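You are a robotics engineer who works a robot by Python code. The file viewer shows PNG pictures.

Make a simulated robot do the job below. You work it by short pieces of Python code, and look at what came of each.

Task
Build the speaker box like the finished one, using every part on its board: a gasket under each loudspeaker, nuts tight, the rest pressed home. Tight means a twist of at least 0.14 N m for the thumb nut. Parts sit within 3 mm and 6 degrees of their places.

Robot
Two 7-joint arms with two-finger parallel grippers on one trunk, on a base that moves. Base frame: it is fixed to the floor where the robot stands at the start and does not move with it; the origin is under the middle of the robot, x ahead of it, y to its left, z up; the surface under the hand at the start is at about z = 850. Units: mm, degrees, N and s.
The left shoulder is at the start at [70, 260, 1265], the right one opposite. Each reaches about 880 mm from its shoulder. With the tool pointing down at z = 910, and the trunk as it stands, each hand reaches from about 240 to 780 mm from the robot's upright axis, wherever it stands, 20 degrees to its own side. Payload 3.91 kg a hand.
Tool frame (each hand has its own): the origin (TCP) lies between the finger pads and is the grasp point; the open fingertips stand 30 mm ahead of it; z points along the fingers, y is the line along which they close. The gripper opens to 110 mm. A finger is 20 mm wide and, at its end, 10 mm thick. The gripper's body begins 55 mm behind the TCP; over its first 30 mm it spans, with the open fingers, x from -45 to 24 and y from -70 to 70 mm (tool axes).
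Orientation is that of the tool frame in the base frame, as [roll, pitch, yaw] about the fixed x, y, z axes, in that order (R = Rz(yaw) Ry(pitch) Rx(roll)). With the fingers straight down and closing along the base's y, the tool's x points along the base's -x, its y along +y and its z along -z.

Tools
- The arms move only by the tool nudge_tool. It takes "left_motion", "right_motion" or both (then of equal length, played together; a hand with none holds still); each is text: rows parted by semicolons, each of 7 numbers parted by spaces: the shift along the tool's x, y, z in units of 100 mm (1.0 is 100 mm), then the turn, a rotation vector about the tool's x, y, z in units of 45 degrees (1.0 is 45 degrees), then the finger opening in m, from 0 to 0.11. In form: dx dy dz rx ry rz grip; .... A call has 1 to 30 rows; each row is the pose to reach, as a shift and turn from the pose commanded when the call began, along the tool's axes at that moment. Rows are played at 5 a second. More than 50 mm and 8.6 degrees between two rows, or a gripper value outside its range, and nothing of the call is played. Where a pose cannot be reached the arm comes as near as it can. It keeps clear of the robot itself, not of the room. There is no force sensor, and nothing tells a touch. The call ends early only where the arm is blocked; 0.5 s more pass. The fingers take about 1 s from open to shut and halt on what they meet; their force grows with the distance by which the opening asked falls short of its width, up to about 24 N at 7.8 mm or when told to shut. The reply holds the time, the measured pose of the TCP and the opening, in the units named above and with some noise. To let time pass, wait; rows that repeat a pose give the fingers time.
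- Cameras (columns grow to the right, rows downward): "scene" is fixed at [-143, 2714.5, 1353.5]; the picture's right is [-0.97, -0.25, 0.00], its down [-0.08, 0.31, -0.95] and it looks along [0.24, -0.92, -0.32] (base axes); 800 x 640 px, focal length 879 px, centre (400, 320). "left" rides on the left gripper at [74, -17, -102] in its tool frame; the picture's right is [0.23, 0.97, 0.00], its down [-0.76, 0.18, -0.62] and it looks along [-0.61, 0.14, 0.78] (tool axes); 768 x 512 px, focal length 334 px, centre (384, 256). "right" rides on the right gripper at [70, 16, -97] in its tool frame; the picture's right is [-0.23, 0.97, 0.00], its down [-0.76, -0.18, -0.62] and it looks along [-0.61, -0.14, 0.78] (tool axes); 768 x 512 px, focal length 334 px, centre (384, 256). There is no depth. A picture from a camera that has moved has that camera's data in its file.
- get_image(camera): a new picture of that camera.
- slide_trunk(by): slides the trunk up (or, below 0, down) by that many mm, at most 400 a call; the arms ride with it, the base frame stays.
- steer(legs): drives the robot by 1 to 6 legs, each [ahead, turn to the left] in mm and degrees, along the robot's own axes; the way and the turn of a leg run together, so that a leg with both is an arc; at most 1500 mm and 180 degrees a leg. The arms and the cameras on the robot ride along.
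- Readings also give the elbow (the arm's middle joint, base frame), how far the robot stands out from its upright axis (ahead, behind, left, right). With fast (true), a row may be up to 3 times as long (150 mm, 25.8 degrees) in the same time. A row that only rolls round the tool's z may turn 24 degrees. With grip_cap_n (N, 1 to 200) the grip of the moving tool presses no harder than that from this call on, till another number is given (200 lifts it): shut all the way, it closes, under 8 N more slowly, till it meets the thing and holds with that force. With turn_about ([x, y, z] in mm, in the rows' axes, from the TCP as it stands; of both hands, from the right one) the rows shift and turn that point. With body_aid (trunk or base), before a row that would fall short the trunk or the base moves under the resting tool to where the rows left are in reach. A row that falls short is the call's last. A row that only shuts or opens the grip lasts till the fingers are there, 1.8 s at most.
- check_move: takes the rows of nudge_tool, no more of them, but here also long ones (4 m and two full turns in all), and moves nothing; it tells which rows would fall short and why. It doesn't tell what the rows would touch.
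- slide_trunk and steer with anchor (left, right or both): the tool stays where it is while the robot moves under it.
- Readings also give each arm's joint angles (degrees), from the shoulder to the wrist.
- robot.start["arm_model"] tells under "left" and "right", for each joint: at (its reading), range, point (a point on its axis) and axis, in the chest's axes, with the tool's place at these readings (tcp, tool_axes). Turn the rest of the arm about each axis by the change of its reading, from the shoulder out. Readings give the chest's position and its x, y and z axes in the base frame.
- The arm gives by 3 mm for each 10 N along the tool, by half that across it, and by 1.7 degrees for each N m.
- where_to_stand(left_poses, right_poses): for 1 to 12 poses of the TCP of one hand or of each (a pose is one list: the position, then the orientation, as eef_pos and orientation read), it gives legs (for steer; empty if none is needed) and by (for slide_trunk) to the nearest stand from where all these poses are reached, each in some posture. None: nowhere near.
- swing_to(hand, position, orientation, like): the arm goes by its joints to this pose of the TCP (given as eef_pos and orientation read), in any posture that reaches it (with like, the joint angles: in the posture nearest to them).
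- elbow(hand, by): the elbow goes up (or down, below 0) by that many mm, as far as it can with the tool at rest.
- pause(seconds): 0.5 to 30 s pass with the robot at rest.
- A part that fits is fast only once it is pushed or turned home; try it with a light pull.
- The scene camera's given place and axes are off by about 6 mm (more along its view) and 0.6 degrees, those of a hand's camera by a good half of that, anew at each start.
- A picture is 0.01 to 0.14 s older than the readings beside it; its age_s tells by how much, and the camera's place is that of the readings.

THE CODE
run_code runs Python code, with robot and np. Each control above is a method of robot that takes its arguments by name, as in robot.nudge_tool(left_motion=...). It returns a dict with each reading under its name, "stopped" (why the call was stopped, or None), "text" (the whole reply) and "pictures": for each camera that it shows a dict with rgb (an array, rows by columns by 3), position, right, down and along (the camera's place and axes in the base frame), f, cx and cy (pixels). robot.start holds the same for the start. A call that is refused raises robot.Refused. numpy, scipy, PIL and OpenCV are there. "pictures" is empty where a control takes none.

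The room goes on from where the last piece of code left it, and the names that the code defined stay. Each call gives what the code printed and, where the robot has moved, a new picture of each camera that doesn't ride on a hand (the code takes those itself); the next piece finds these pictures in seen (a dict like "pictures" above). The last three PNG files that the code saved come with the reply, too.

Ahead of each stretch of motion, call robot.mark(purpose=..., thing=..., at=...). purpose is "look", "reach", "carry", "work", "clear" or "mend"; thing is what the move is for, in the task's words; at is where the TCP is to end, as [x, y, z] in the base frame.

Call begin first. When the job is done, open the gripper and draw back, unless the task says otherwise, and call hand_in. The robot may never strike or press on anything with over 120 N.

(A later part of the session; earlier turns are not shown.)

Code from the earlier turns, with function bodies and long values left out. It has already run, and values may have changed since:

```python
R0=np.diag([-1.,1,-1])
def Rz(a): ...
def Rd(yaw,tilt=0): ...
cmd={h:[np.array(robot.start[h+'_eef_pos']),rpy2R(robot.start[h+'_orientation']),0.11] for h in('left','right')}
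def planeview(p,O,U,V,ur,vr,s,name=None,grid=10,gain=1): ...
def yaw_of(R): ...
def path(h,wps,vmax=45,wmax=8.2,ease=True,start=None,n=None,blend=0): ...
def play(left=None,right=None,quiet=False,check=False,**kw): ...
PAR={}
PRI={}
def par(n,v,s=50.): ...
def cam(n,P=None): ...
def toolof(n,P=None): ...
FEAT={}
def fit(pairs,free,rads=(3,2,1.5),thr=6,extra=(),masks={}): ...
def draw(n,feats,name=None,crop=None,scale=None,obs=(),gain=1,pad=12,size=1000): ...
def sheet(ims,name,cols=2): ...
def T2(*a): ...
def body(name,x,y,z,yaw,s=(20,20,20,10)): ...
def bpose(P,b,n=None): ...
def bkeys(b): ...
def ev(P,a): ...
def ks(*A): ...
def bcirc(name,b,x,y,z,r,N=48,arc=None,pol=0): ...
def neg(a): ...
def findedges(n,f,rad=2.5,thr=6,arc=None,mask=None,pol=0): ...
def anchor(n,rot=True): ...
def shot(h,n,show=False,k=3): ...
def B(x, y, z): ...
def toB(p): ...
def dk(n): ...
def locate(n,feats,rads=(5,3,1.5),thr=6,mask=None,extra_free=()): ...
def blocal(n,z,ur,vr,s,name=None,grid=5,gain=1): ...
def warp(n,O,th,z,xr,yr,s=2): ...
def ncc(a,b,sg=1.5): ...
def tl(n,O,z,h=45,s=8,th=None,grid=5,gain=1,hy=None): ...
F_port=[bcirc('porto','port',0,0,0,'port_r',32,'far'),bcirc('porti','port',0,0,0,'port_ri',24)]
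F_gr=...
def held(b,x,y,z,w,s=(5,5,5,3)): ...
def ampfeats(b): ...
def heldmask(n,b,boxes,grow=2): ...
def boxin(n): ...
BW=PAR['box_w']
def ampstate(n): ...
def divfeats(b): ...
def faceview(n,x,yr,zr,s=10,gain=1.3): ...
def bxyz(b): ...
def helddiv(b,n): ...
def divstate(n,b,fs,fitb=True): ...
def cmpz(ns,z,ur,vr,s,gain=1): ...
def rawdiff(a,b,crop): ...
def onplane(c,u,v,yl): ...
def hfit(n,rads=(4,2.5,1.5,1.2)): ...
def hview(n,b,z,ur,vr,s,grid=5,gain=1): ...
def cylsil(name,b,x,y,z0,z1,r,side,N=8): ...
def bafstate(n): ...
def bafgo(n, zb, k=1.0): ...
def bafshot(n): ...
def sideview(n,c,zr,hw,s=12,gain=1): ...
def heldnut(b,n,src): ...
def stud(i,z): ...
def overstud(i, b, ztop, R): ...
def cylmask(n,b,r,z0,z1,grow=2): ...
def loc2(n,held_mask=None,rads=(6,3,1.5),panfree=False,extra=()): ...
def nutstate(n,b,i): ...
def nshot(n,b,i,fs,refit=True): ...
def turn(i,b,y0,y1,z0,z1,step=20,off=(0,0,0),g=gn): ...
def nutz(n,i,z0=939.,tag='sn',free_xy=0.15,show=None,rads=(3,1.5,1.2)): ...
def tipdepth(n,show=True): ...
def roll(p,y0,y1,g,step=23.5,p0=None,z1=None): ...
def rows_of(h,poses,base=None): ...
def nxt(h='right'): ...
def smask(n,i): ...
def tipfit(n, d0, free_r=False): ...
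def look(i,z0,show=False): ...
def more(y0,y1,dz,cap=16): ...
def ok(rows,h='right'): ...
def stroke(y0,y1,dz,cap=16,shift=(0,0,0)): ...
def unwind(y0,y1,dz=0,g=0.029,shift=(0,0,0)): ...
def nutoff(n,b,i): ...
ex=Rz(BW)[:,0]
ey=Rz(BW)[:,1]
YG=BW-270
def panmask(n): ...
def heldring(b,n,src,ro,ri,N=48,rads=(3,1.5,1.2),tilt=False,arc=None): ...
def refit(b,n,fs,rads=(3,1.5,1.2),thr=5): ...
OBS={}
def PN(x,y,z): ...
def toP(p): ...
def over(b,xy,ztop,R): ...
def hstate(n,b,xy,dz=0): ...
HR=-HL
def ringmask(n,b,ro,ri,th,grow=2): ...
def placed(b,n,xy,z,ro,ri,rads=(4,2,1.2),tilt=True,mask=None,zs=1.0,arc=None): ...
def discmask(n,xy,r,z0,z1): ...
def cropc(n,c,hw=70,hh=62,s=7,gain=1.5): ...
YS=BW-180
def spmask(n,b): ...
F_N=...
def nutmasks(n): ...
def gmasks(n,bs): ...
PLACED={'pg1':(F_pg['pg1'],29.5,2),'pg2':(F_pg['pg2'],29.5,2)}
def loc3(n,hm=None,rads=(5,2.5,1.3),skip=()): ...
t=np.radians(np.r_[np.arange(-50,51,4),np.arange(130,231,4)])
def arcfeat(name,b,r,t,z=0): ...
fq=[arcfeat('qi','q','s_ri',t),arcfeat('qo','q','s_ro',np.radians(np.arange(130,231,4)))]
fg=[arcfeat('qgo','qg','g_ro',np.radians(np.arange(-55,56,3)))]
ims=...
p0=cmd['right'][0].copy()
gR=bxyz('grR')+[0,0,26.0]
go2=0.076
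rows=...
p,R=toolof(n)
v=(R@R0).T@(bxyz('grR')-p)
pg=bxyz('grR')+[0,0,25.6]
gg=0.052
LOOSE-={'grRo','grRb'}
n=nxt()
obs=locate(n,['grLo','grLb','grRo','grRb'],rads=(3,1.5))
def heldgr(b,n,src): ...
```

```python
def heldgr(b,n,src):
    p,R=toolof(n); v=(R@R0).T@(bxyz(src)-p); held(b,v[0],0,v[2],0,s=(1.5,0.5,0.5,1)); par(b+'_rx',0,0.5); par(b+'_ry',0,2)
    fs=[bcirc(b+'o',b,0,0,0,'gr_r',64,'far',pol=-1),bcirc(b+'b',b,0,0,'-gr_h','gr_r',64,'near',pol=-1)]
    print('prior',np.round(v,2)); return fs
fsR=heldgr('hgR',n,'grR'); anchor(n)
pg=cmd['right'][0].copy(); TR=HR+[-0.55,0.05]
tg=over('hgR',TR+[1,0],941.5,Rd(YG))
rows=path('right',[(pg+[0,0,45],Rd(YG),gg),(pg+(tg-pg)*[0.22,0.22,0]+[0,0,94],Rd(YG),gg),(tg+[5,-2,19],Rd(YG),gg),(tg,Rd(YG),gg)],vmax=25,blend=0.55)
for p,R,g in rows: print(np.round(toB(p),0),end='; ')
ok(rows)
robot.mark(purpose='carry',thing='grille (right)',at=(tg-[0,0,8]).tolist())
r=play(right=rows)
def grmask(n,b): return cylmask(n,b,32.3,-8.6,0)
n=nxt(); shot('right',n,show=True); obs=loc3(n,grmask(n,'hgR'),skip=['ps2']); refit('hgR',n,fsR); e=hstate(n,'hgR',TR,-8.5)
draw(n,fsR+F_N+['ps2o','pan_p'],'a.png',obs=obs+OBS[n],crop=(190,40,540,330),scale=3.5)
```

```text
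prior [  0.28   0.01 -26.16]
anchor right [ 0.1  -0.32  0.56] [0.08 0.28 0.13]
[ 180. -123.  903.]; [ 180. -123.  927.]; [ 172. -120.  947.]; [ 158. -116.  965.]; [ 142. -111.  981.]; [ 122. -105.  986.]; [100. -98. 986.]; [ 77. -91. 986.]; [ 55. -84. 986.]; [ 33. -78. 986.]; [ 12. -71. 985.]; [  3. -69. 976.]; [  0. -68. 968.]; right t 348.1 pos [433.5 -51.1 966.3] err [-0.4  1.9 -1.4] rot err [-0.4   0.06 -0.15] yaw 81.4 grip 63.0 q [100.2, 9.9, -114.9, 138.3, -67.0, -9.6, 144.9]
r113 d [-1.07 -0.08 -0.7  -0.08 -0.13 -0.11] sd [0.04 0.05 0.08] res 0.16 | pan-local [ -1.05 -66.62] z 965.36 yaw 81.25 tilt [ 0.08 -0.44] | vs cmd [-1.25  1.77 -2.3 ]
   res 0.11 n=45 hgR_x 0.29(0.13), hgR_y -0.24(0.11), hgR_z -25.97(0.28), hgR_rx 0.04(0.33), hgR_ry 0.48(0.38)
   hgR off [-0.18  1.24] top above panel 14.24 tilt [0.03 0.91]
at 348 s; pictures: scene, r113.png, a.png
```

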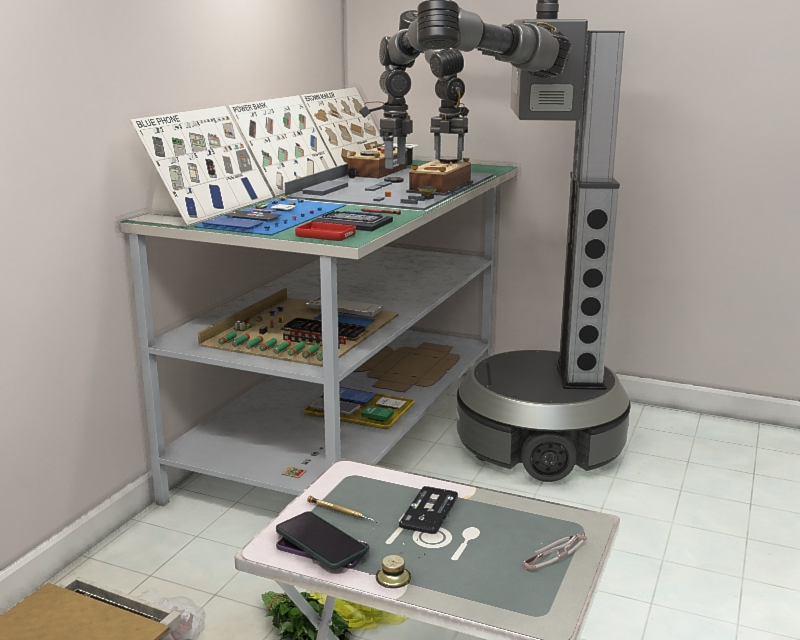

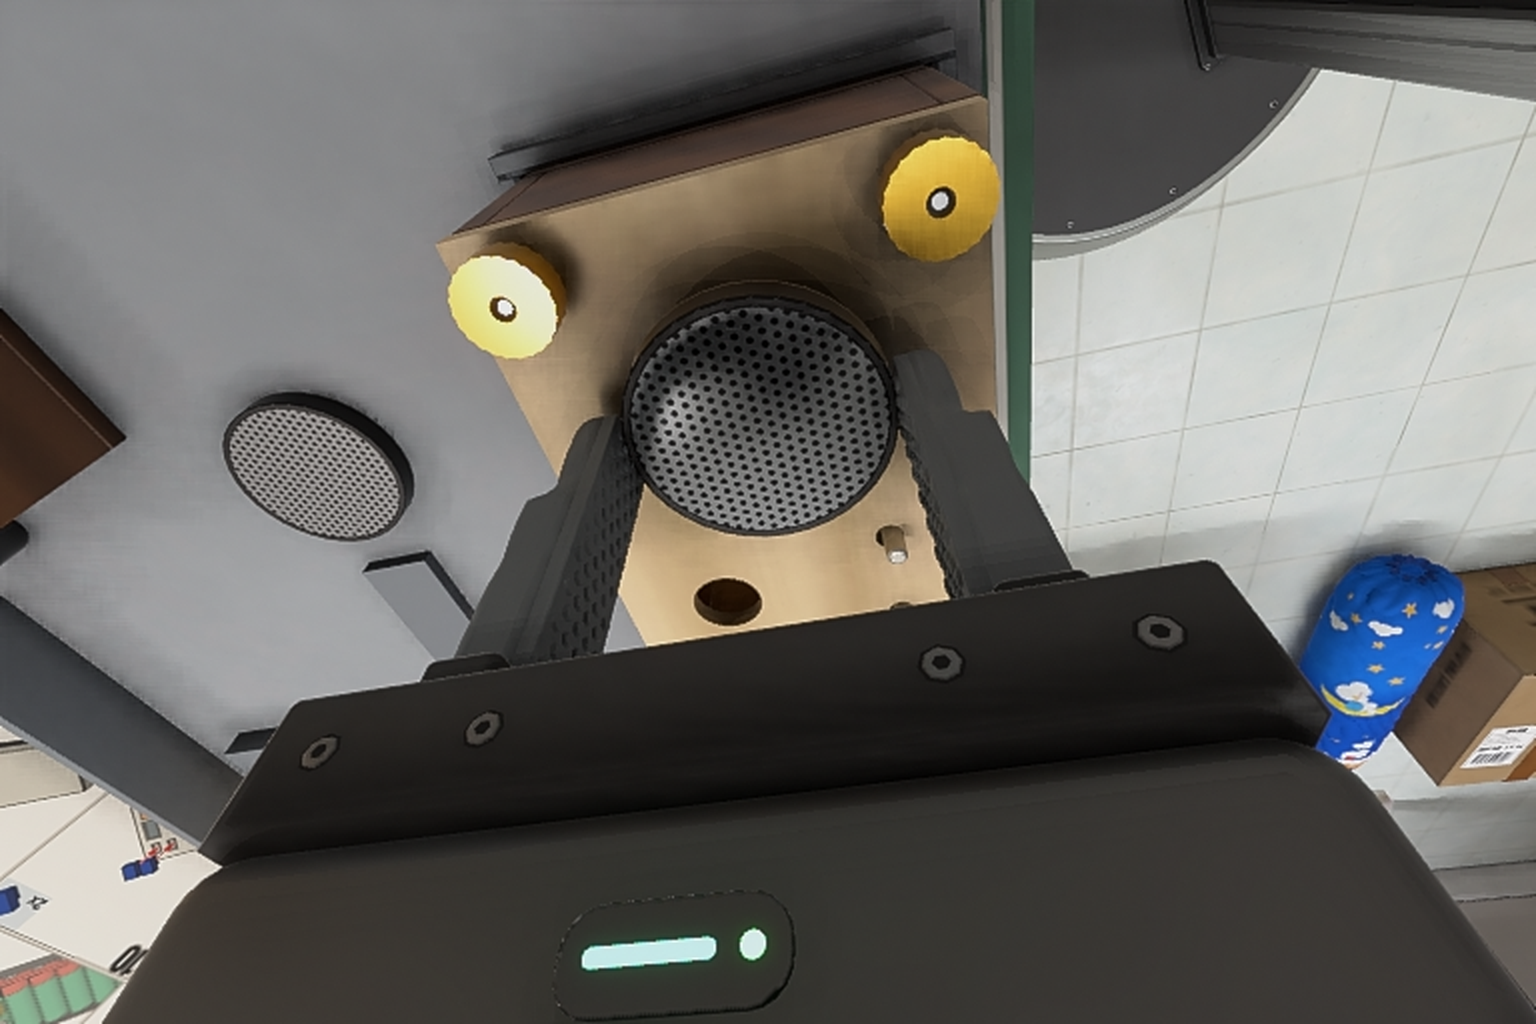

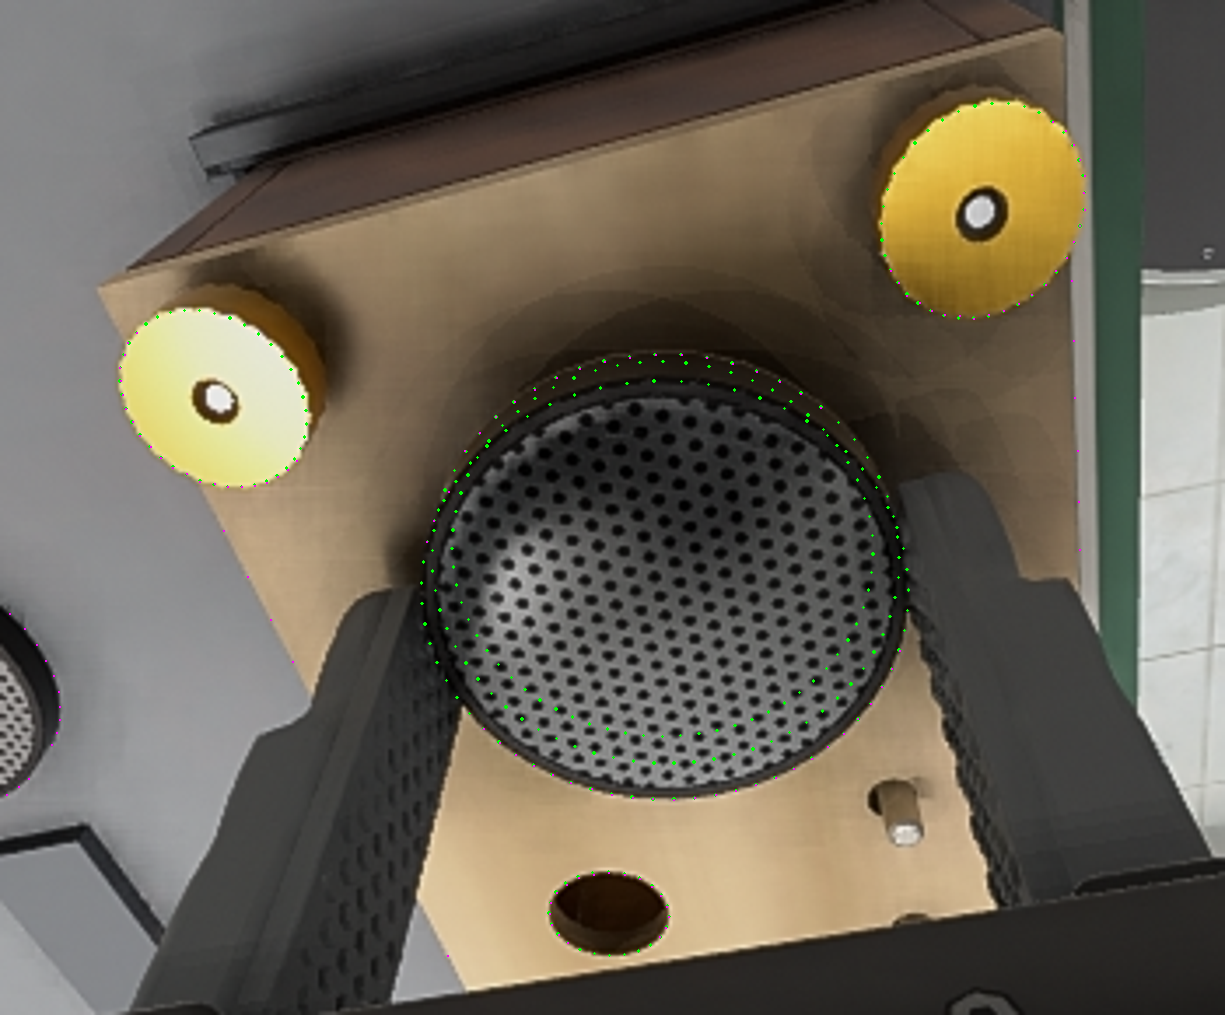

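```python
anchor(n); p=cmd['right'][0]+np.r_[-0.85*e,0]; Rg=Rd(YG)
r=play(right=[(p+[0,0,-0.4],Rg,gg),(p+[0,0,-2.5],Rg,gg),(p+[0,0,-5.7],Rg,gg)])
n=nxt(); shot('right',n); obs=loc3(n,grmask(n,'hgR'),skip=['ps2']); refit('hgR',n,fsR); e=hstate(n,'hgR',TR,-8.5)
cropc(n,PN(*HR,931),80,76,6).save('a.png')
```

```text
anchor right [-1.25  1.77 -2.3 ] [-0.44 -0.08 -0.3 ]
right t 349.1 pos [433.1 -51.4 960.2] err [0.4 0.9 0.5] rot err [0.03 0.2  0.45] yaw 82.0 grip 63.0 q [99.9, 10.2, -116.1, 138.0, -65.9, -10.9, 143.3]
r114 d [-0.35 -0.11 -0.49 -0.09 -0.22 -0.18] sd [0.04 0.05 0.08] res 0.15 | pan-local [  0.04 -67.12] z 960.19 yaw 81.77 tilt [ 0.02 -0.01] | vs cmd [1.01 0.4  0.53]
   res 0.11 n=43 hgR_x 0.20(0.13), hgR_y -0.21(0.12), hgR_z -25.91(0.27), hgR_rx 0.03(0.34), hgR_ry 0.39(0.39)
   hgR off [0.8  0.91] top above panel 9.14 tilt [0.07 0.39]
at 349 s; pictures: scene, a.png
```

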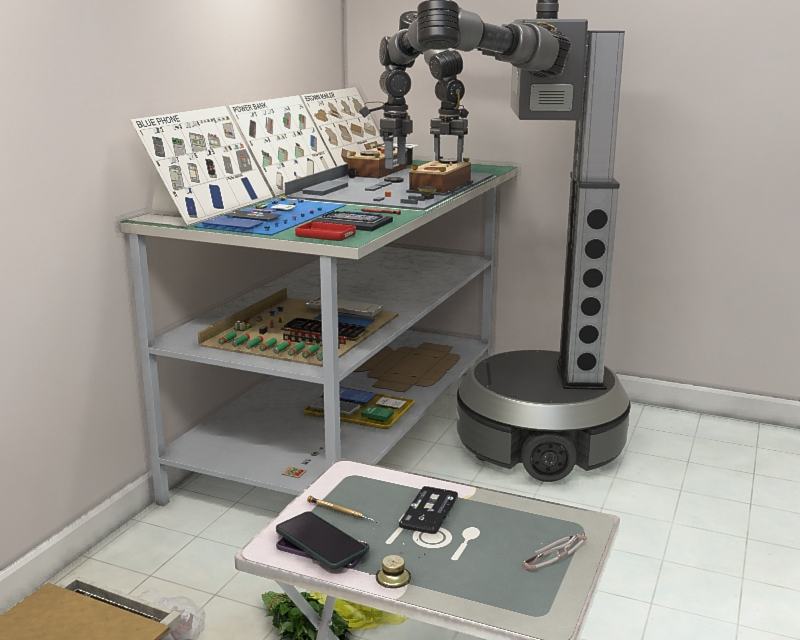

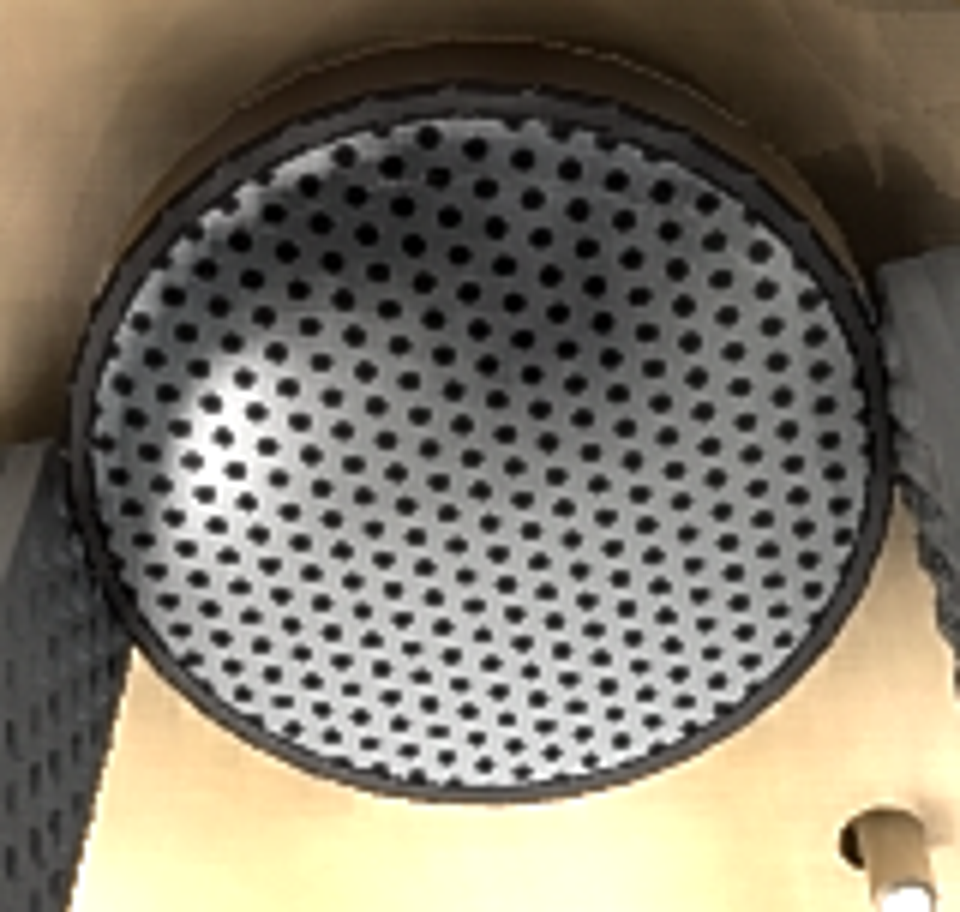

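```python
p=cmd['right'][0]+np.r_[-0.8*e,0]
robot.mark(purpose='work',thing='grille (right)',at=p.tolist())
r=play(right=[(p+[0,0,0.2],Rg,gg),(p+[0,0,-1.5],Rg,gg)])
n=nxt(); shot('right',n); obs=loc3(n,grmask(n,'hgR'),skip=['ps2']); refit('hgR',n,fsR); e=hstate(n,'hgR',TR,-8.5)
r=play(right=[(p+[0,0,-4.5],Rg,gg),(p+[0,0,-7],Rg,gg),(p+[0,0,-7],Rg,gg)])
n=nxt(); shot('right',n); obs=loc3(n,grmask(n,'hgR'),skip=['ps2']); refit('hgR',n,fsR); e=hstate(n,'hgR',TR,-8.5)
cropc(n,PN(*HR,931),80,76,6).save('a.png')
```

```text
right t 349.7 pos [434.4 -52.  960.7] err [2.5 0.9 2.5] rot err [0.13 0.18 0.25] yaw 81.8 grip 63.0 q [99.8, 10.3, -116.2, 138.2, -66.0, -11.2, 143.5]
r115 d [-1.52  0.49 -0.77 -0.08 -0.17 -0.1 ] sd [0.04 0.05 0.08] res 0.12 | pan-local [ -0.18 -67.71] z 960.02 yaw 81.74 tilt [0.03 0.09] | vs cmd [1.45 0.47 1.86]
   res 0.10 n=43 hgR_x 0.18(0.13), hgR_y -0.23(0.12), hgR_z -25.89(0.27), hgR_rx 0.06(0.33), hgR_ry 0.39(0.39)
   hgR off [0.6  0.37] top above panel 8.99 tilt [0.08 0.29]
right t 350.3 pos [433.3 -54.1 958.4] err [ 1.4 -1.2  5.7] rot err [ 0.24 -0.44  0.25] yaw 81.8 grip 63.4 q [99.4, 10.2, -116.3, 138.2, -66.2, -12.0, 143.6]
r116 d [-0.96  1.44  0.38 -0.07 -0.12 -0.07] sd [0.04 0.05 0.08] res 0.15 | pan-local [  0.06 -67.3 ] z 958.39 yaw 81.77 tilt [0.51 0.25] | vs cmd [1.74 0.84 5.73]
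   res 0.11 n=45 hgR_x 0.32(0.13), hgR_y -0.23(0.11), hgR_z -25.62(0.27), hgR_rx 0.29(0.33), hgR_ry 0.23(0.39)
   hgR off [1.07 1.07] top above panel 7.63 tilt [-0.19 -0.06]
at 350 s; pictures: scene, a.png
```

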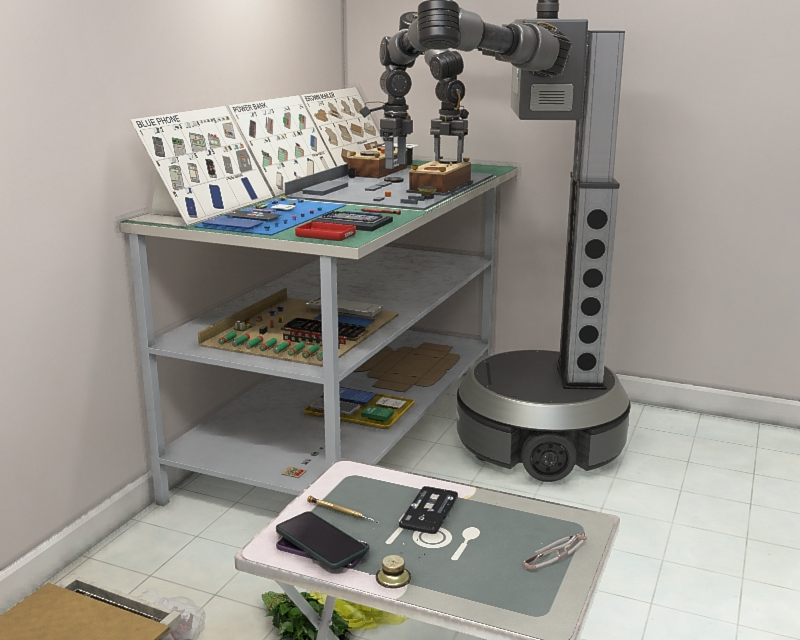

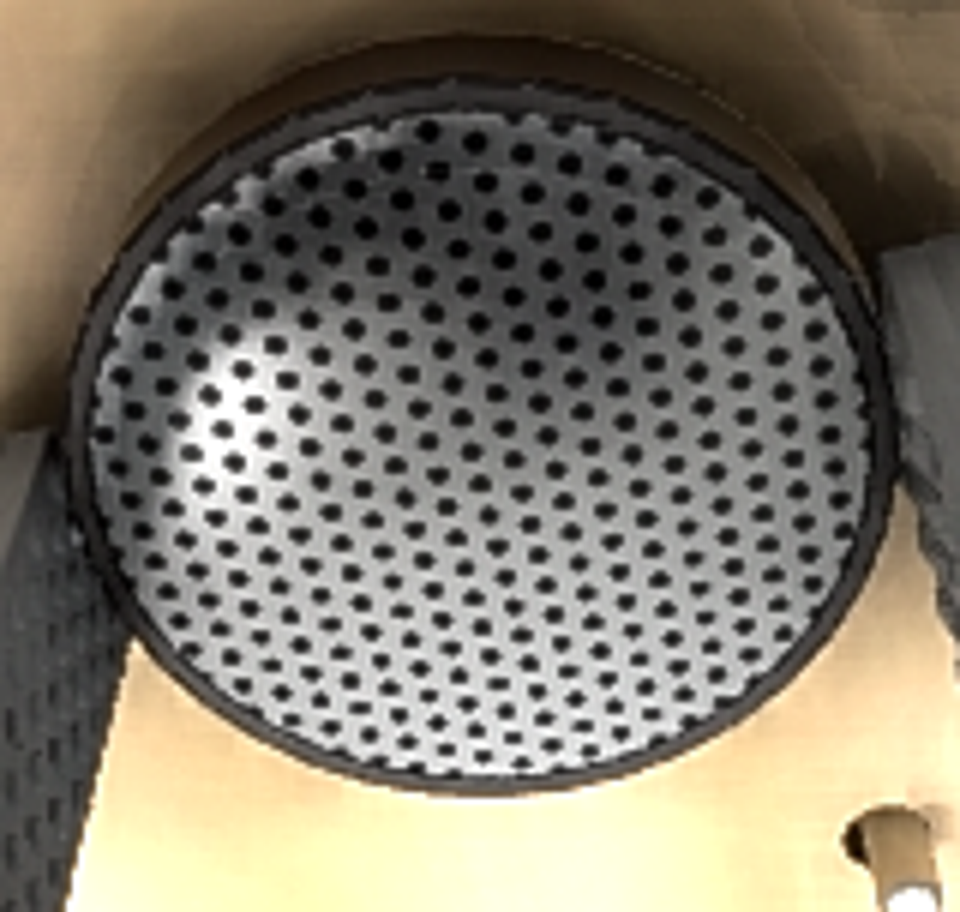

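```python
pn=p.copy(); pn[:2]+=[0.8,0.4]; pn[2]=958.6
r=play(right=[(pn+[0,0,-3],Rg,gg),(pn,Rg,gg)])
na=nxt(); shot('right',na); obs=loc3(na,grmask(na,'hgR'),skip=['ps2']); refit('hgR',na,fsR); e=hstate(na,'hgR',TR,-8.5)
r=play(right=[(pn,Rg,gg),(pn,Rg,gg),(pn+[0,0,1.7],Rg,gg),(pn+[0,0,3.5],Rg,gg)],grip_cap_n=2)
PRI['hgR_z']=(PAR['hgR_z']-1.5,3)
n=nxt(); shot('right',n); obs=loc3(n,grmask(n,'hgR')|discmask(n,TR,33,925,934),skip=['ps2']); refit('hgR',n,fsR,rads=(5,3,1.5)); e=hstate(n,'hgR',TR,-8.5)
sheet([cropc(na,PN(*HR,931),80,76,5),cropc(n,PN(*HR,931),80,76,5)],'a.png')
```

```text
right t 351.0 pos [433.4 -54.1 958.3] err [ 0.7 -1.6 -0.3] rot err [ 0.27 -0.24  0.25] yaw 81.8 grip 62.9 q [99.6, 10.0, -116.2, 138.3, -66.2, -11.7, 143.8]
r117 d [-0.75  1.17 -0.08 -0.1  -0.18 -0.05] sd [0.04 0.05 0.08] res 0.14 | pan-local [  0.16 -67.29] z 957.97 yaw 81.77 tilt [0.41 0.18] | vs cmd [ 1.04  0.43 -0.63]
   res 0.11 n=45 hgR_x 0.45(0.12), hgR_y -0.22(0.11), hgR_z -25.33(0.27), hgR_rx 0.22(0.33), hgR_ry 0.03(0.39)
   hgR off [1.12 1.19] top above panel 7.50 tilt [-0.19 -0.18]
right t 352.1 pos [434.4 -52.5 960.5] err [ 1.7  0.  -1.6] rot err [0.04 0.3  0.45] yaw 82.0 grip 63.9 q [99.9, 10.3, -115.9, 138.1, -66.1, -10.7, 143.3]
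r118 d [-0.85  0.9  -0.01 -0.1  -0.17 -0.09] sd [0.04 0.05 0.08] res 0.17 | pan-local [  0.39 -67.41] z 960.51 yaw 81.85 tilt [-0.1 -0. ] | vs cmd [ 1.25  0.28 -1.59]
   res 0.10 n=48 hgR_x 0.47(0.13), hgR_y -0.21(0.10), hgR_z -27.44(0.30), hgR_rx 0.02(0.32), hgR_ry 0.31(0.43)
   hgR off [1.08 0.89] top above panel 7.94 tilt [0.16 0.31]
at 352 s; pictures: scene, a.png
```

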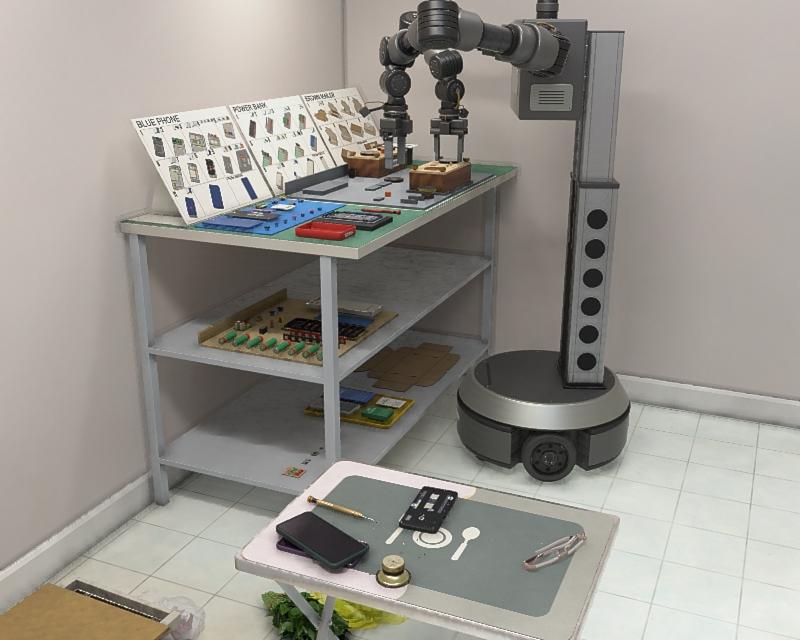

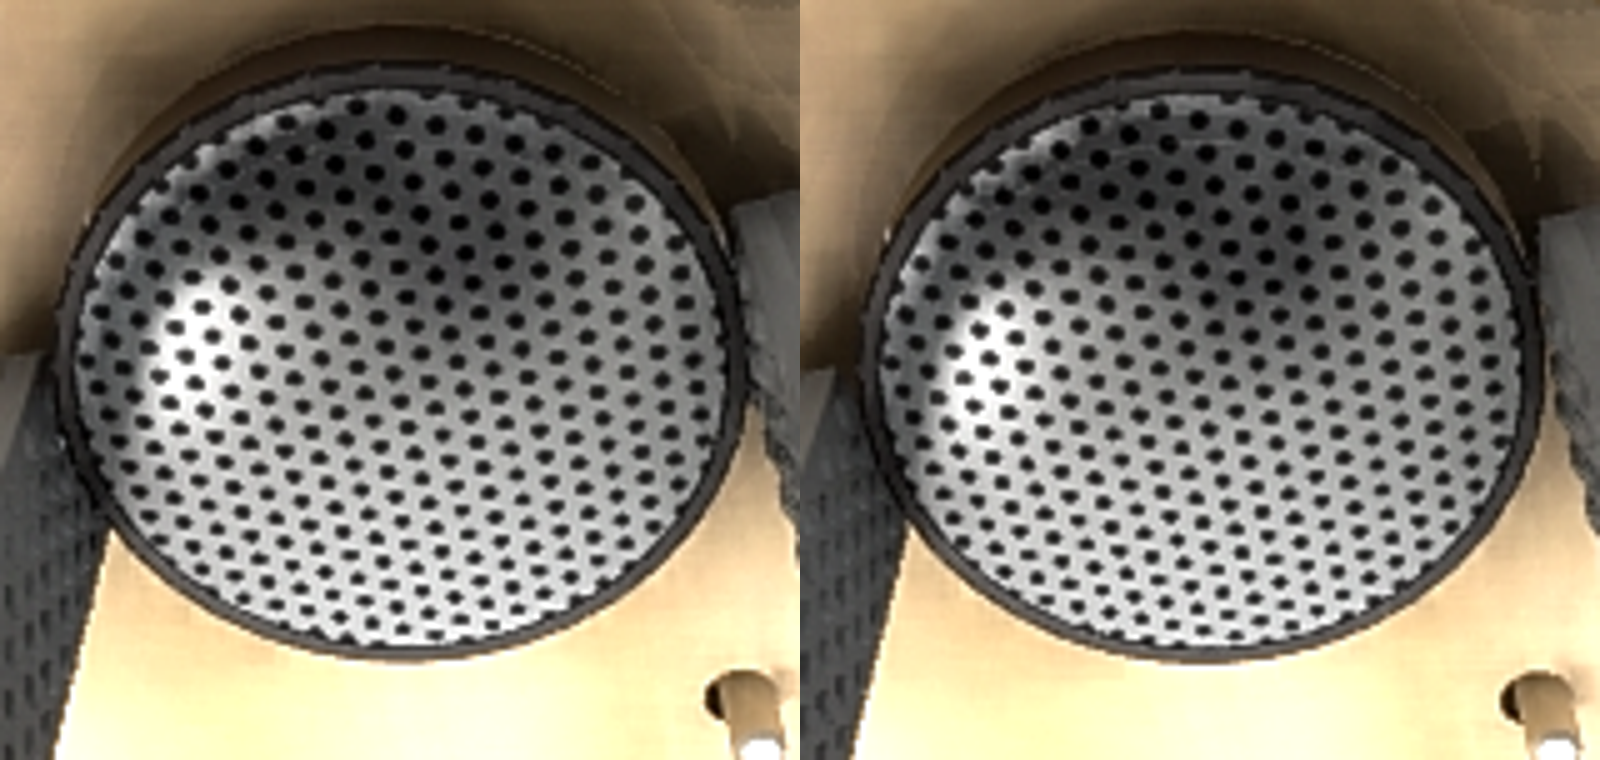

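```python
gp=bpose(PAR,'hgR',n)[0].copy(); body('pgR',*gp,0,s=(0.5,0.5,0.5,1))
PLACED.pop('ps2'); PLACED['pgR']=([bcirc('pgRo','pgR',0,0,0,'gr_r',64,'far',pol=-1)],32.5,8.6)
body('ph',*PN(25.95,0,PAR['pan_z']),0,s=(1,1,0.1,1)); bcirc('pho','ph',0,0,0,'bf_pr',40)
par('sh_r',2.1,0.4); par('sh_R',3.0,0.2)
for b,y in(('shR',-15.94),('shL',15.94)):
    body(b,*PN(-27.0,y,933.7),0,s=(1,1,0.7,1)); bcirc(b+'t',b,0,0,0,'sh_r',16); bcirc(b+'o',b,0,0,-0.8,'sh_R',24,'far')
ns=['r84','r82','r95','r99','r104','r108','r113','r118','r60','r47','r33','r37','r32','r40']
o4,sd=fit([(n_,'pho') for n_ in ns],['ph_x','ph_y'],rads=(2,1.3)); print('port hole',np.round(toP(bxyz('ph')),2),len(o4))
for n_ in ns:
    o4,sd=fit([(n_,'pho')],['ph_x','ph_y'],rads=(2,1.3)) if findedges(n_,'pho',2,6) else ([],0)
    if o4: print(n_,np.round(toP(bxyz('ph'))[:2],2),end='; ')
o4,sd=fit([(n_,'pho') for n_ in ns],['ph_x','ph_y'],rads=(2,1.3))
o5,sd=fit([(n_,b+f) for n_ in ns for b in('shR','shL') for f in'to'],[b+'_'+k for b in('shR','shL') for k in'xyz']+['sh_r'],rads=(2,1.3,1.2))
print(); print([np.round(toP(bxyz(b)),2) for b in('shR','shL')],PAR['sh_r'])
ims=[]
for n_,b in(('r84','shL'),('r95','shR'),('r99','shL'),('r113','shR'),('r60','shR'),('r60','shL'),('r33','shR'),('r37','shL')):
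    ims.append(draw(n_,[b+'t',b+'o'],obs=o5,size=420,pad=12))
sheet(ims,'a.png',4)
```

```text
port hole [26.04  0.01  0.  ] 13
r84 [26.    0.02]; r82 [26.    0.04]; r95 [26.09  0.29]; r99 [26.1   0.01]; r104 [26.1   0.05]; r108 [26.13  0.12]; r113 [26.02  0.26]; r118 [26.06  0.09]; r60 [26.03 -0.04]; r33 [25.97 -0.02]; r37 [25.98 -0.11]; r32 [26.06 -0.06]; r40 [26.05 -0.16]; 
[array([-27.36, -15.89,   9.31]), array([-27.2 ,  15.94,   9.29])] 2.0617840267849163
at 352 s; pictures: a.png
```

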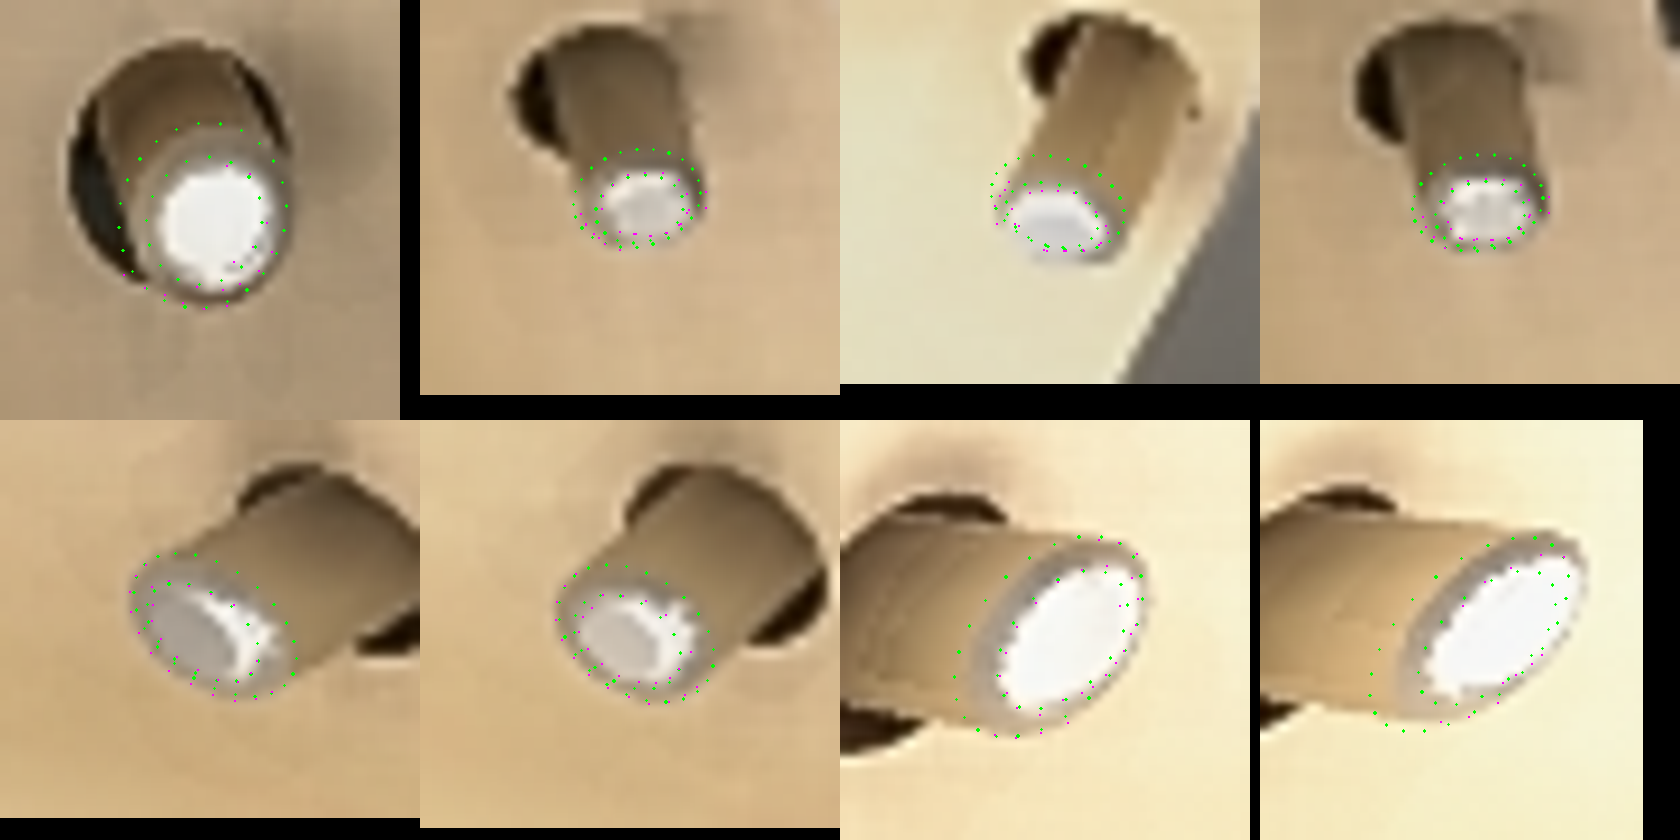

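```python
anchor(n); p0=cmd['right'][0].copy()
gP=bxyz('port')+[0,0,29.4]; hv=gP+[0,0,10]
rows=[(p0,Rg,0.072)]
rows+=path('right',[(p0+[0,0,22],Rg,0.072),(B(200,-40,985),Rg,0.044),(hv+[-12,4,48],Rg,0.040),(hv,Rg,0.040)],vmax=32,blend=0.7,start=rows[0])
for p,R,g in rows: print(np.round(toB(p),0),round(g,3),end='; ')
ok(rows+[(gP,Rg,0.04)])
robot.mark(purpose='reach',thing='port tube',at=gP.tolist())
r=play(right=rows,grip_cap_n=200)
n=nxt(); shot('right',n,show=True); obs=locate(n,F_port+['grLo','grLb'],rads=(5,3,1.5)); p,R=toolof(n); v=(R@R0).T@(bxyz('port')-p); print('port in hand',v)
draw(n,F_port,'a.png',obs=obs,size=800,pad=25,gain=2.5)
```

```text
anchor right [ 1.25  0.28 -1.59] [-0.   0.1  0.3]
[  0. -67. 961.] 0.072; [  2. -67. 974.] 0.072; [ 25. -64. 983.] 0.068; [ 57. -60. 983.] 0.064; [ 88. -55. 984.] 0.06; [119. -51. 984.] 0.055; [150. -47. 984.] 0.051; [181. -43. 985.] 0.047; [212. -41. 984.] 0.044; [244. -41. 982.] 0.043; [275. -42. 980.] 0.042; [306. -43. 977.] 0.04; [325. -44. 961.] 0.04; [331. -45. 940.] 0.04; [334. -46. 929.] 0.04; right t 355.6 pos [766.8 -81.6 929.5] err [-0.3 -2.   0.1] rot err [ 0.56 -0.29 -0.05] yaw 81.5 grip 39.9 q [95.3, 13.4, -125.8, 61.9, -60.4, 20.1, 72.7]
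r119 d [-0.32 -0.42  0.58 -0.02  0.06  0.09] sd [0.1  0.13 0.19 0.08 0.06 0.05] res 0.11 | box-local [334.12 -47.53 929.85] yaw 90.07 tilt [0.19 0.46] | vs cmd [-0.08 -2.    0.45]
port in hand [  1.65025355   0.2925572  -39.86719187]
at 356 s; pictures: scene, r119.png, a.png
```

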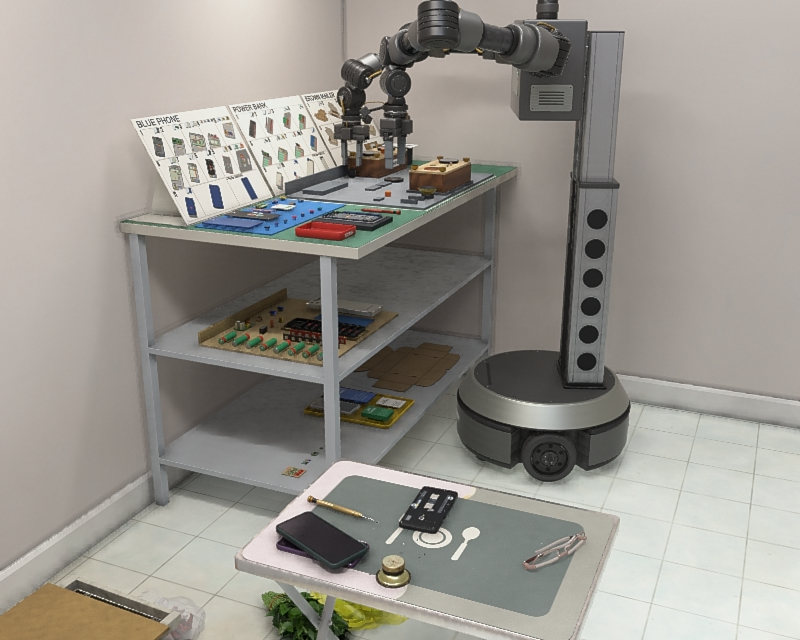

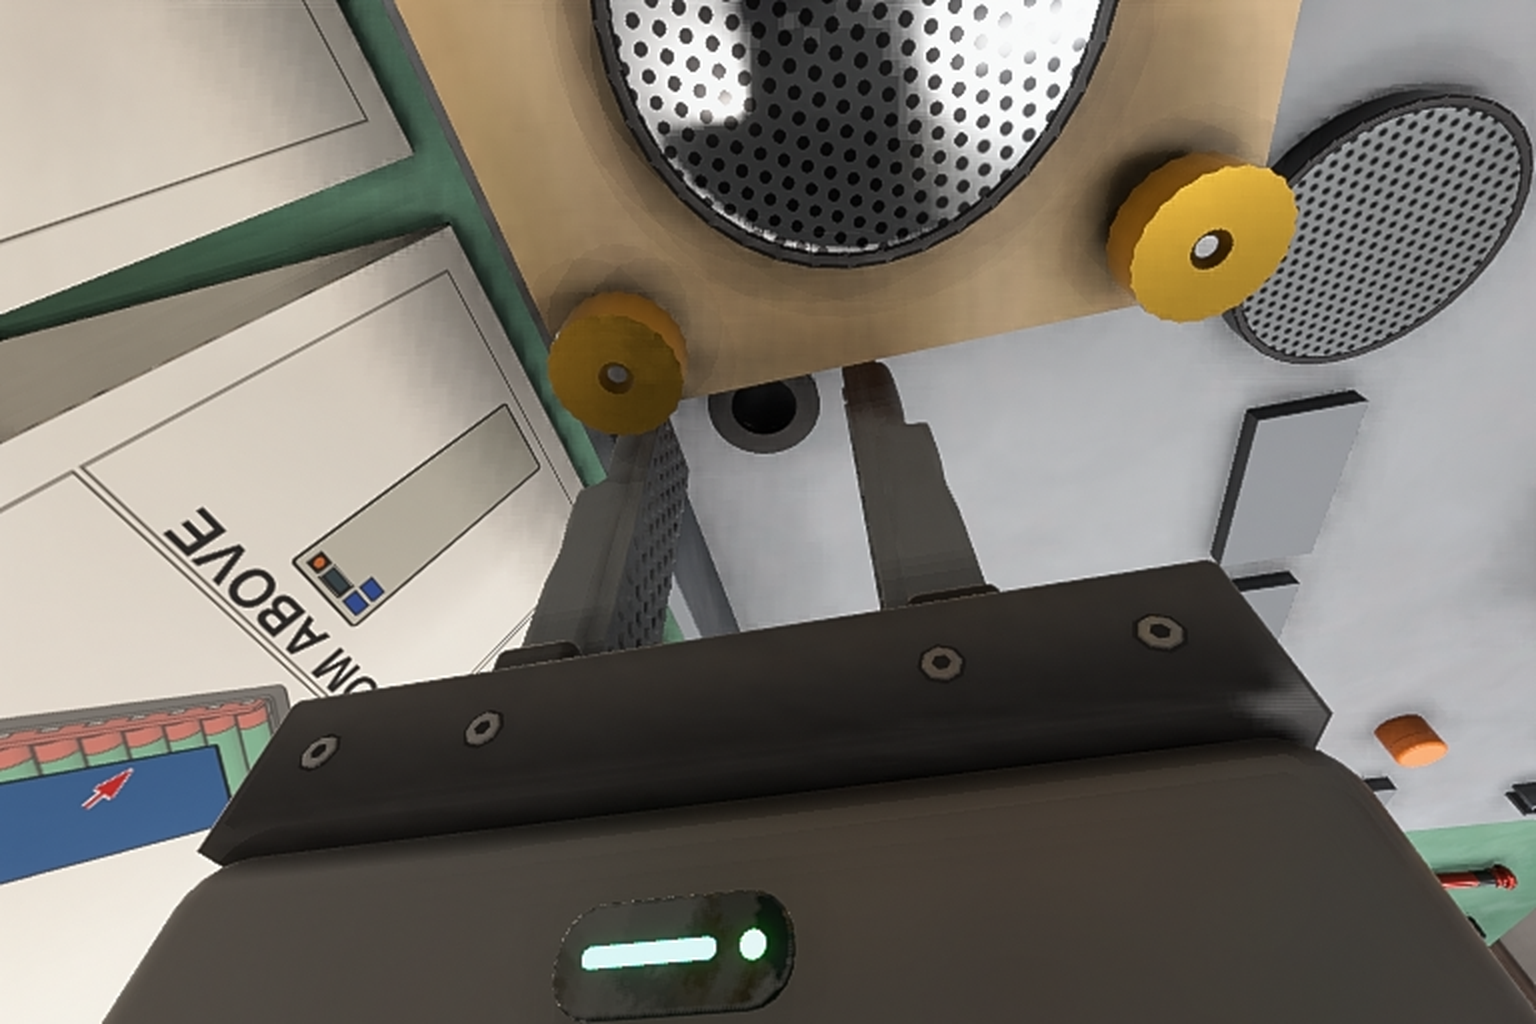

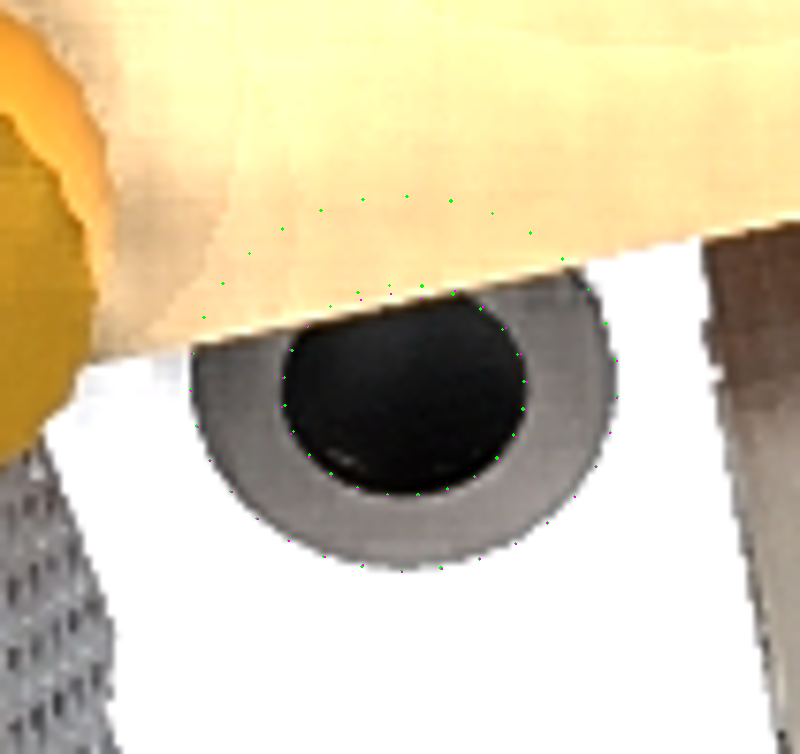

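```python
anchor(n); gP=bxyz('port')+[0,0,29.2]
r=play(right=path('right',[(gP,Rg,0.038)],vmax=8,n=3))
n=nxt(); shot('right',n); obs=locate(n,F_port+['grLo','grLb','kLo'],rads=(3,1.5,1.2)); p,R=toolof(n); v=(R@R0).T@(bxyz('port')-p); print('port in hand',v)
draw(n,F_port,'a.png',obs=obs,size=800,pad=25,gain=2.5)
```

```text
anchor right [-0.08 -2.    0.45] [ 0.46 -0.19  0.06]
right t 356.9 pos [769.1 -79.3 919.6] err [2.  0.3 0.4] rot err [-0.18  0.13 -0.05] yaw 81.5 grip 38.1 q [94.0, 12.0, -126.6, 59.1, -60.3, 21.0, 71.8]
r120 d [-0.76  0.01  0.9   0.02  0.05  0.05] sd [0.09 0.13 0.19 0.08 0.06 0.05] res 0.17 | box-local [335.44 -45.32 920.66] yaw 90.04 tilt [-0.13 -0.14] | vs cmd [ 1.55 -0.    1.46]
port in hand [ -0.13919902   1.47428038 -30.66011051]
at 357 s; pictures: scene, a.png
```

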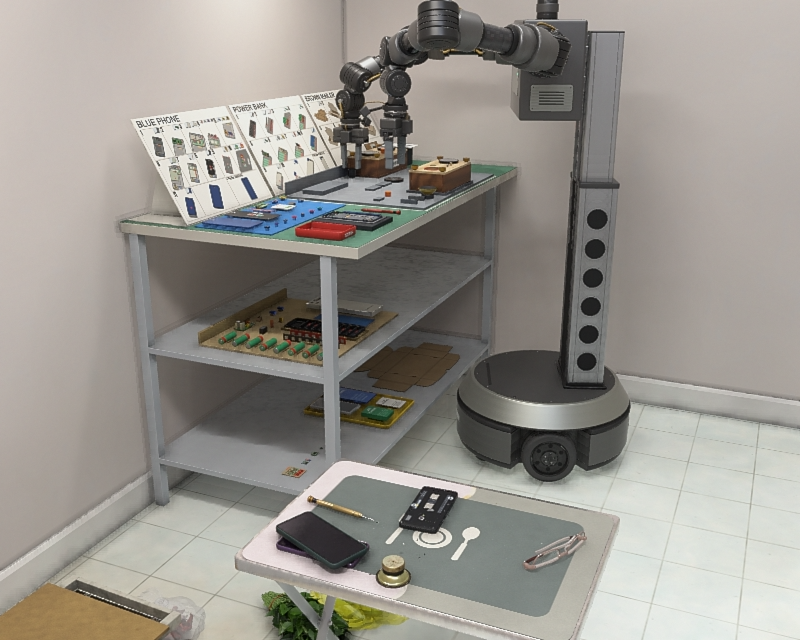

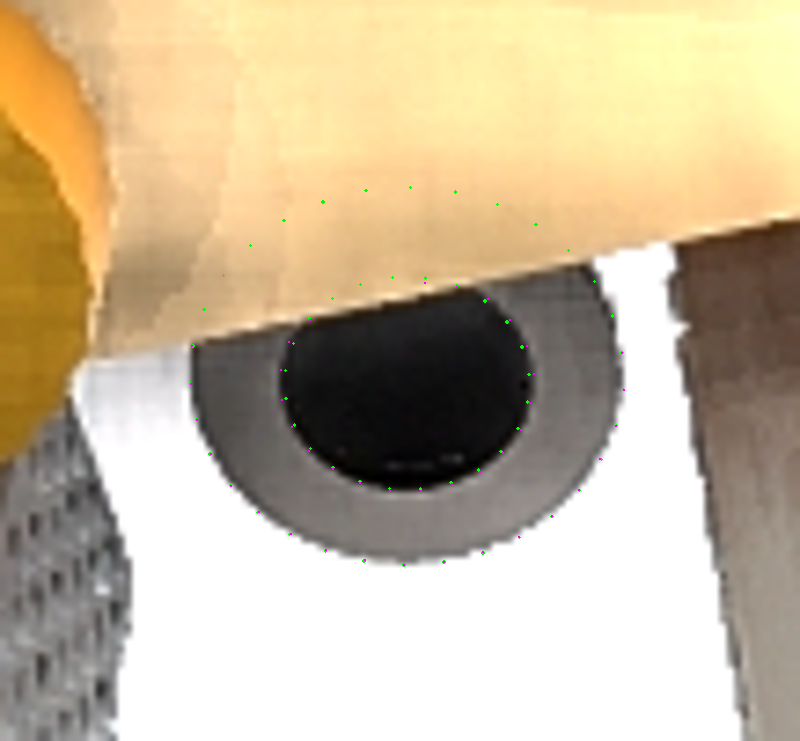

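```python
anchor(n); Rp=cmd['right'][1].copy(); gP=bxyz('port')+[0,0,29.1]+ex*0.2
r=play(right=[(gP,Rp,0.033)])
n=nxt(); shot('right',n); obs=locate(n,F_port+['grLo','grLb','kLo'],rads=(3,1.5,1.2)); p,R=toolof(n); v=(R@R0).T@(bxyz('port')-p); print('port in hand',v)
gp_=0.018
if abs(v[1])<0.9 and -29.6<v[2]<-28.3:
    r=play(right=[(gP,Rp,gp_)],grip_cap_n=16)
    n=nxt(); shot('right',n); obs=locate(n,['grLo','grLb','kLo','porto'],rads=(3,1.5,1.2))
    draw(n,F_port,'a.png',obs=obs,size=800,pad=25,gain=2.5)
```

```text
anchor right [ 1.55 -0.    1.46] [-0.14  0.13  0.04]
right t 357.6 pos [766.6 -77.9 918.6] err [-0.7  1.7 -0.5] rot err [-0.04 -0.   -0.09] yaw 81.5 grip 33.0 q [93.9, 12.1, -126.3, 59.6, -60.3, 20.6, 72.2]
r121 d [-0.04 -0.29  0.92  0.02  0.04  0.05] sd [0.09 0.13 0.19 0.08 0.06 0.05] res 0.14 | box-local [333.26 -44.58 919.28] yaw 90.02 tilt [-0.15 -0.14] | vs cmd [-0.7   1.07  0.18]
port in hand [ -0.87771792  -0.71802952 -29.27744448]
right t 358.6 pos [766.2 -77.7 918.6] err [-1.1  1.9 -0.5] rot err [-0.04 -0.   -0.09] yaw 81.5 grip 26.2 q [93.9, 12.1, -126.3, 59.8, -60.4, 20.4, 72.3]
r122 d [ 0.45  0.11  1.34 -0.03 -0.05  0.19] sd [0.14 0.16 0.24 0.08 0.07 0.06] res 0.13 | box-local [333.21 -43.99 919.69] yaw 90.16 tilt [-0.05 -0.2 ] | vs cmd [-0.66  1.67  0.59]
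at 359 s; pictures: scene, a.png
```

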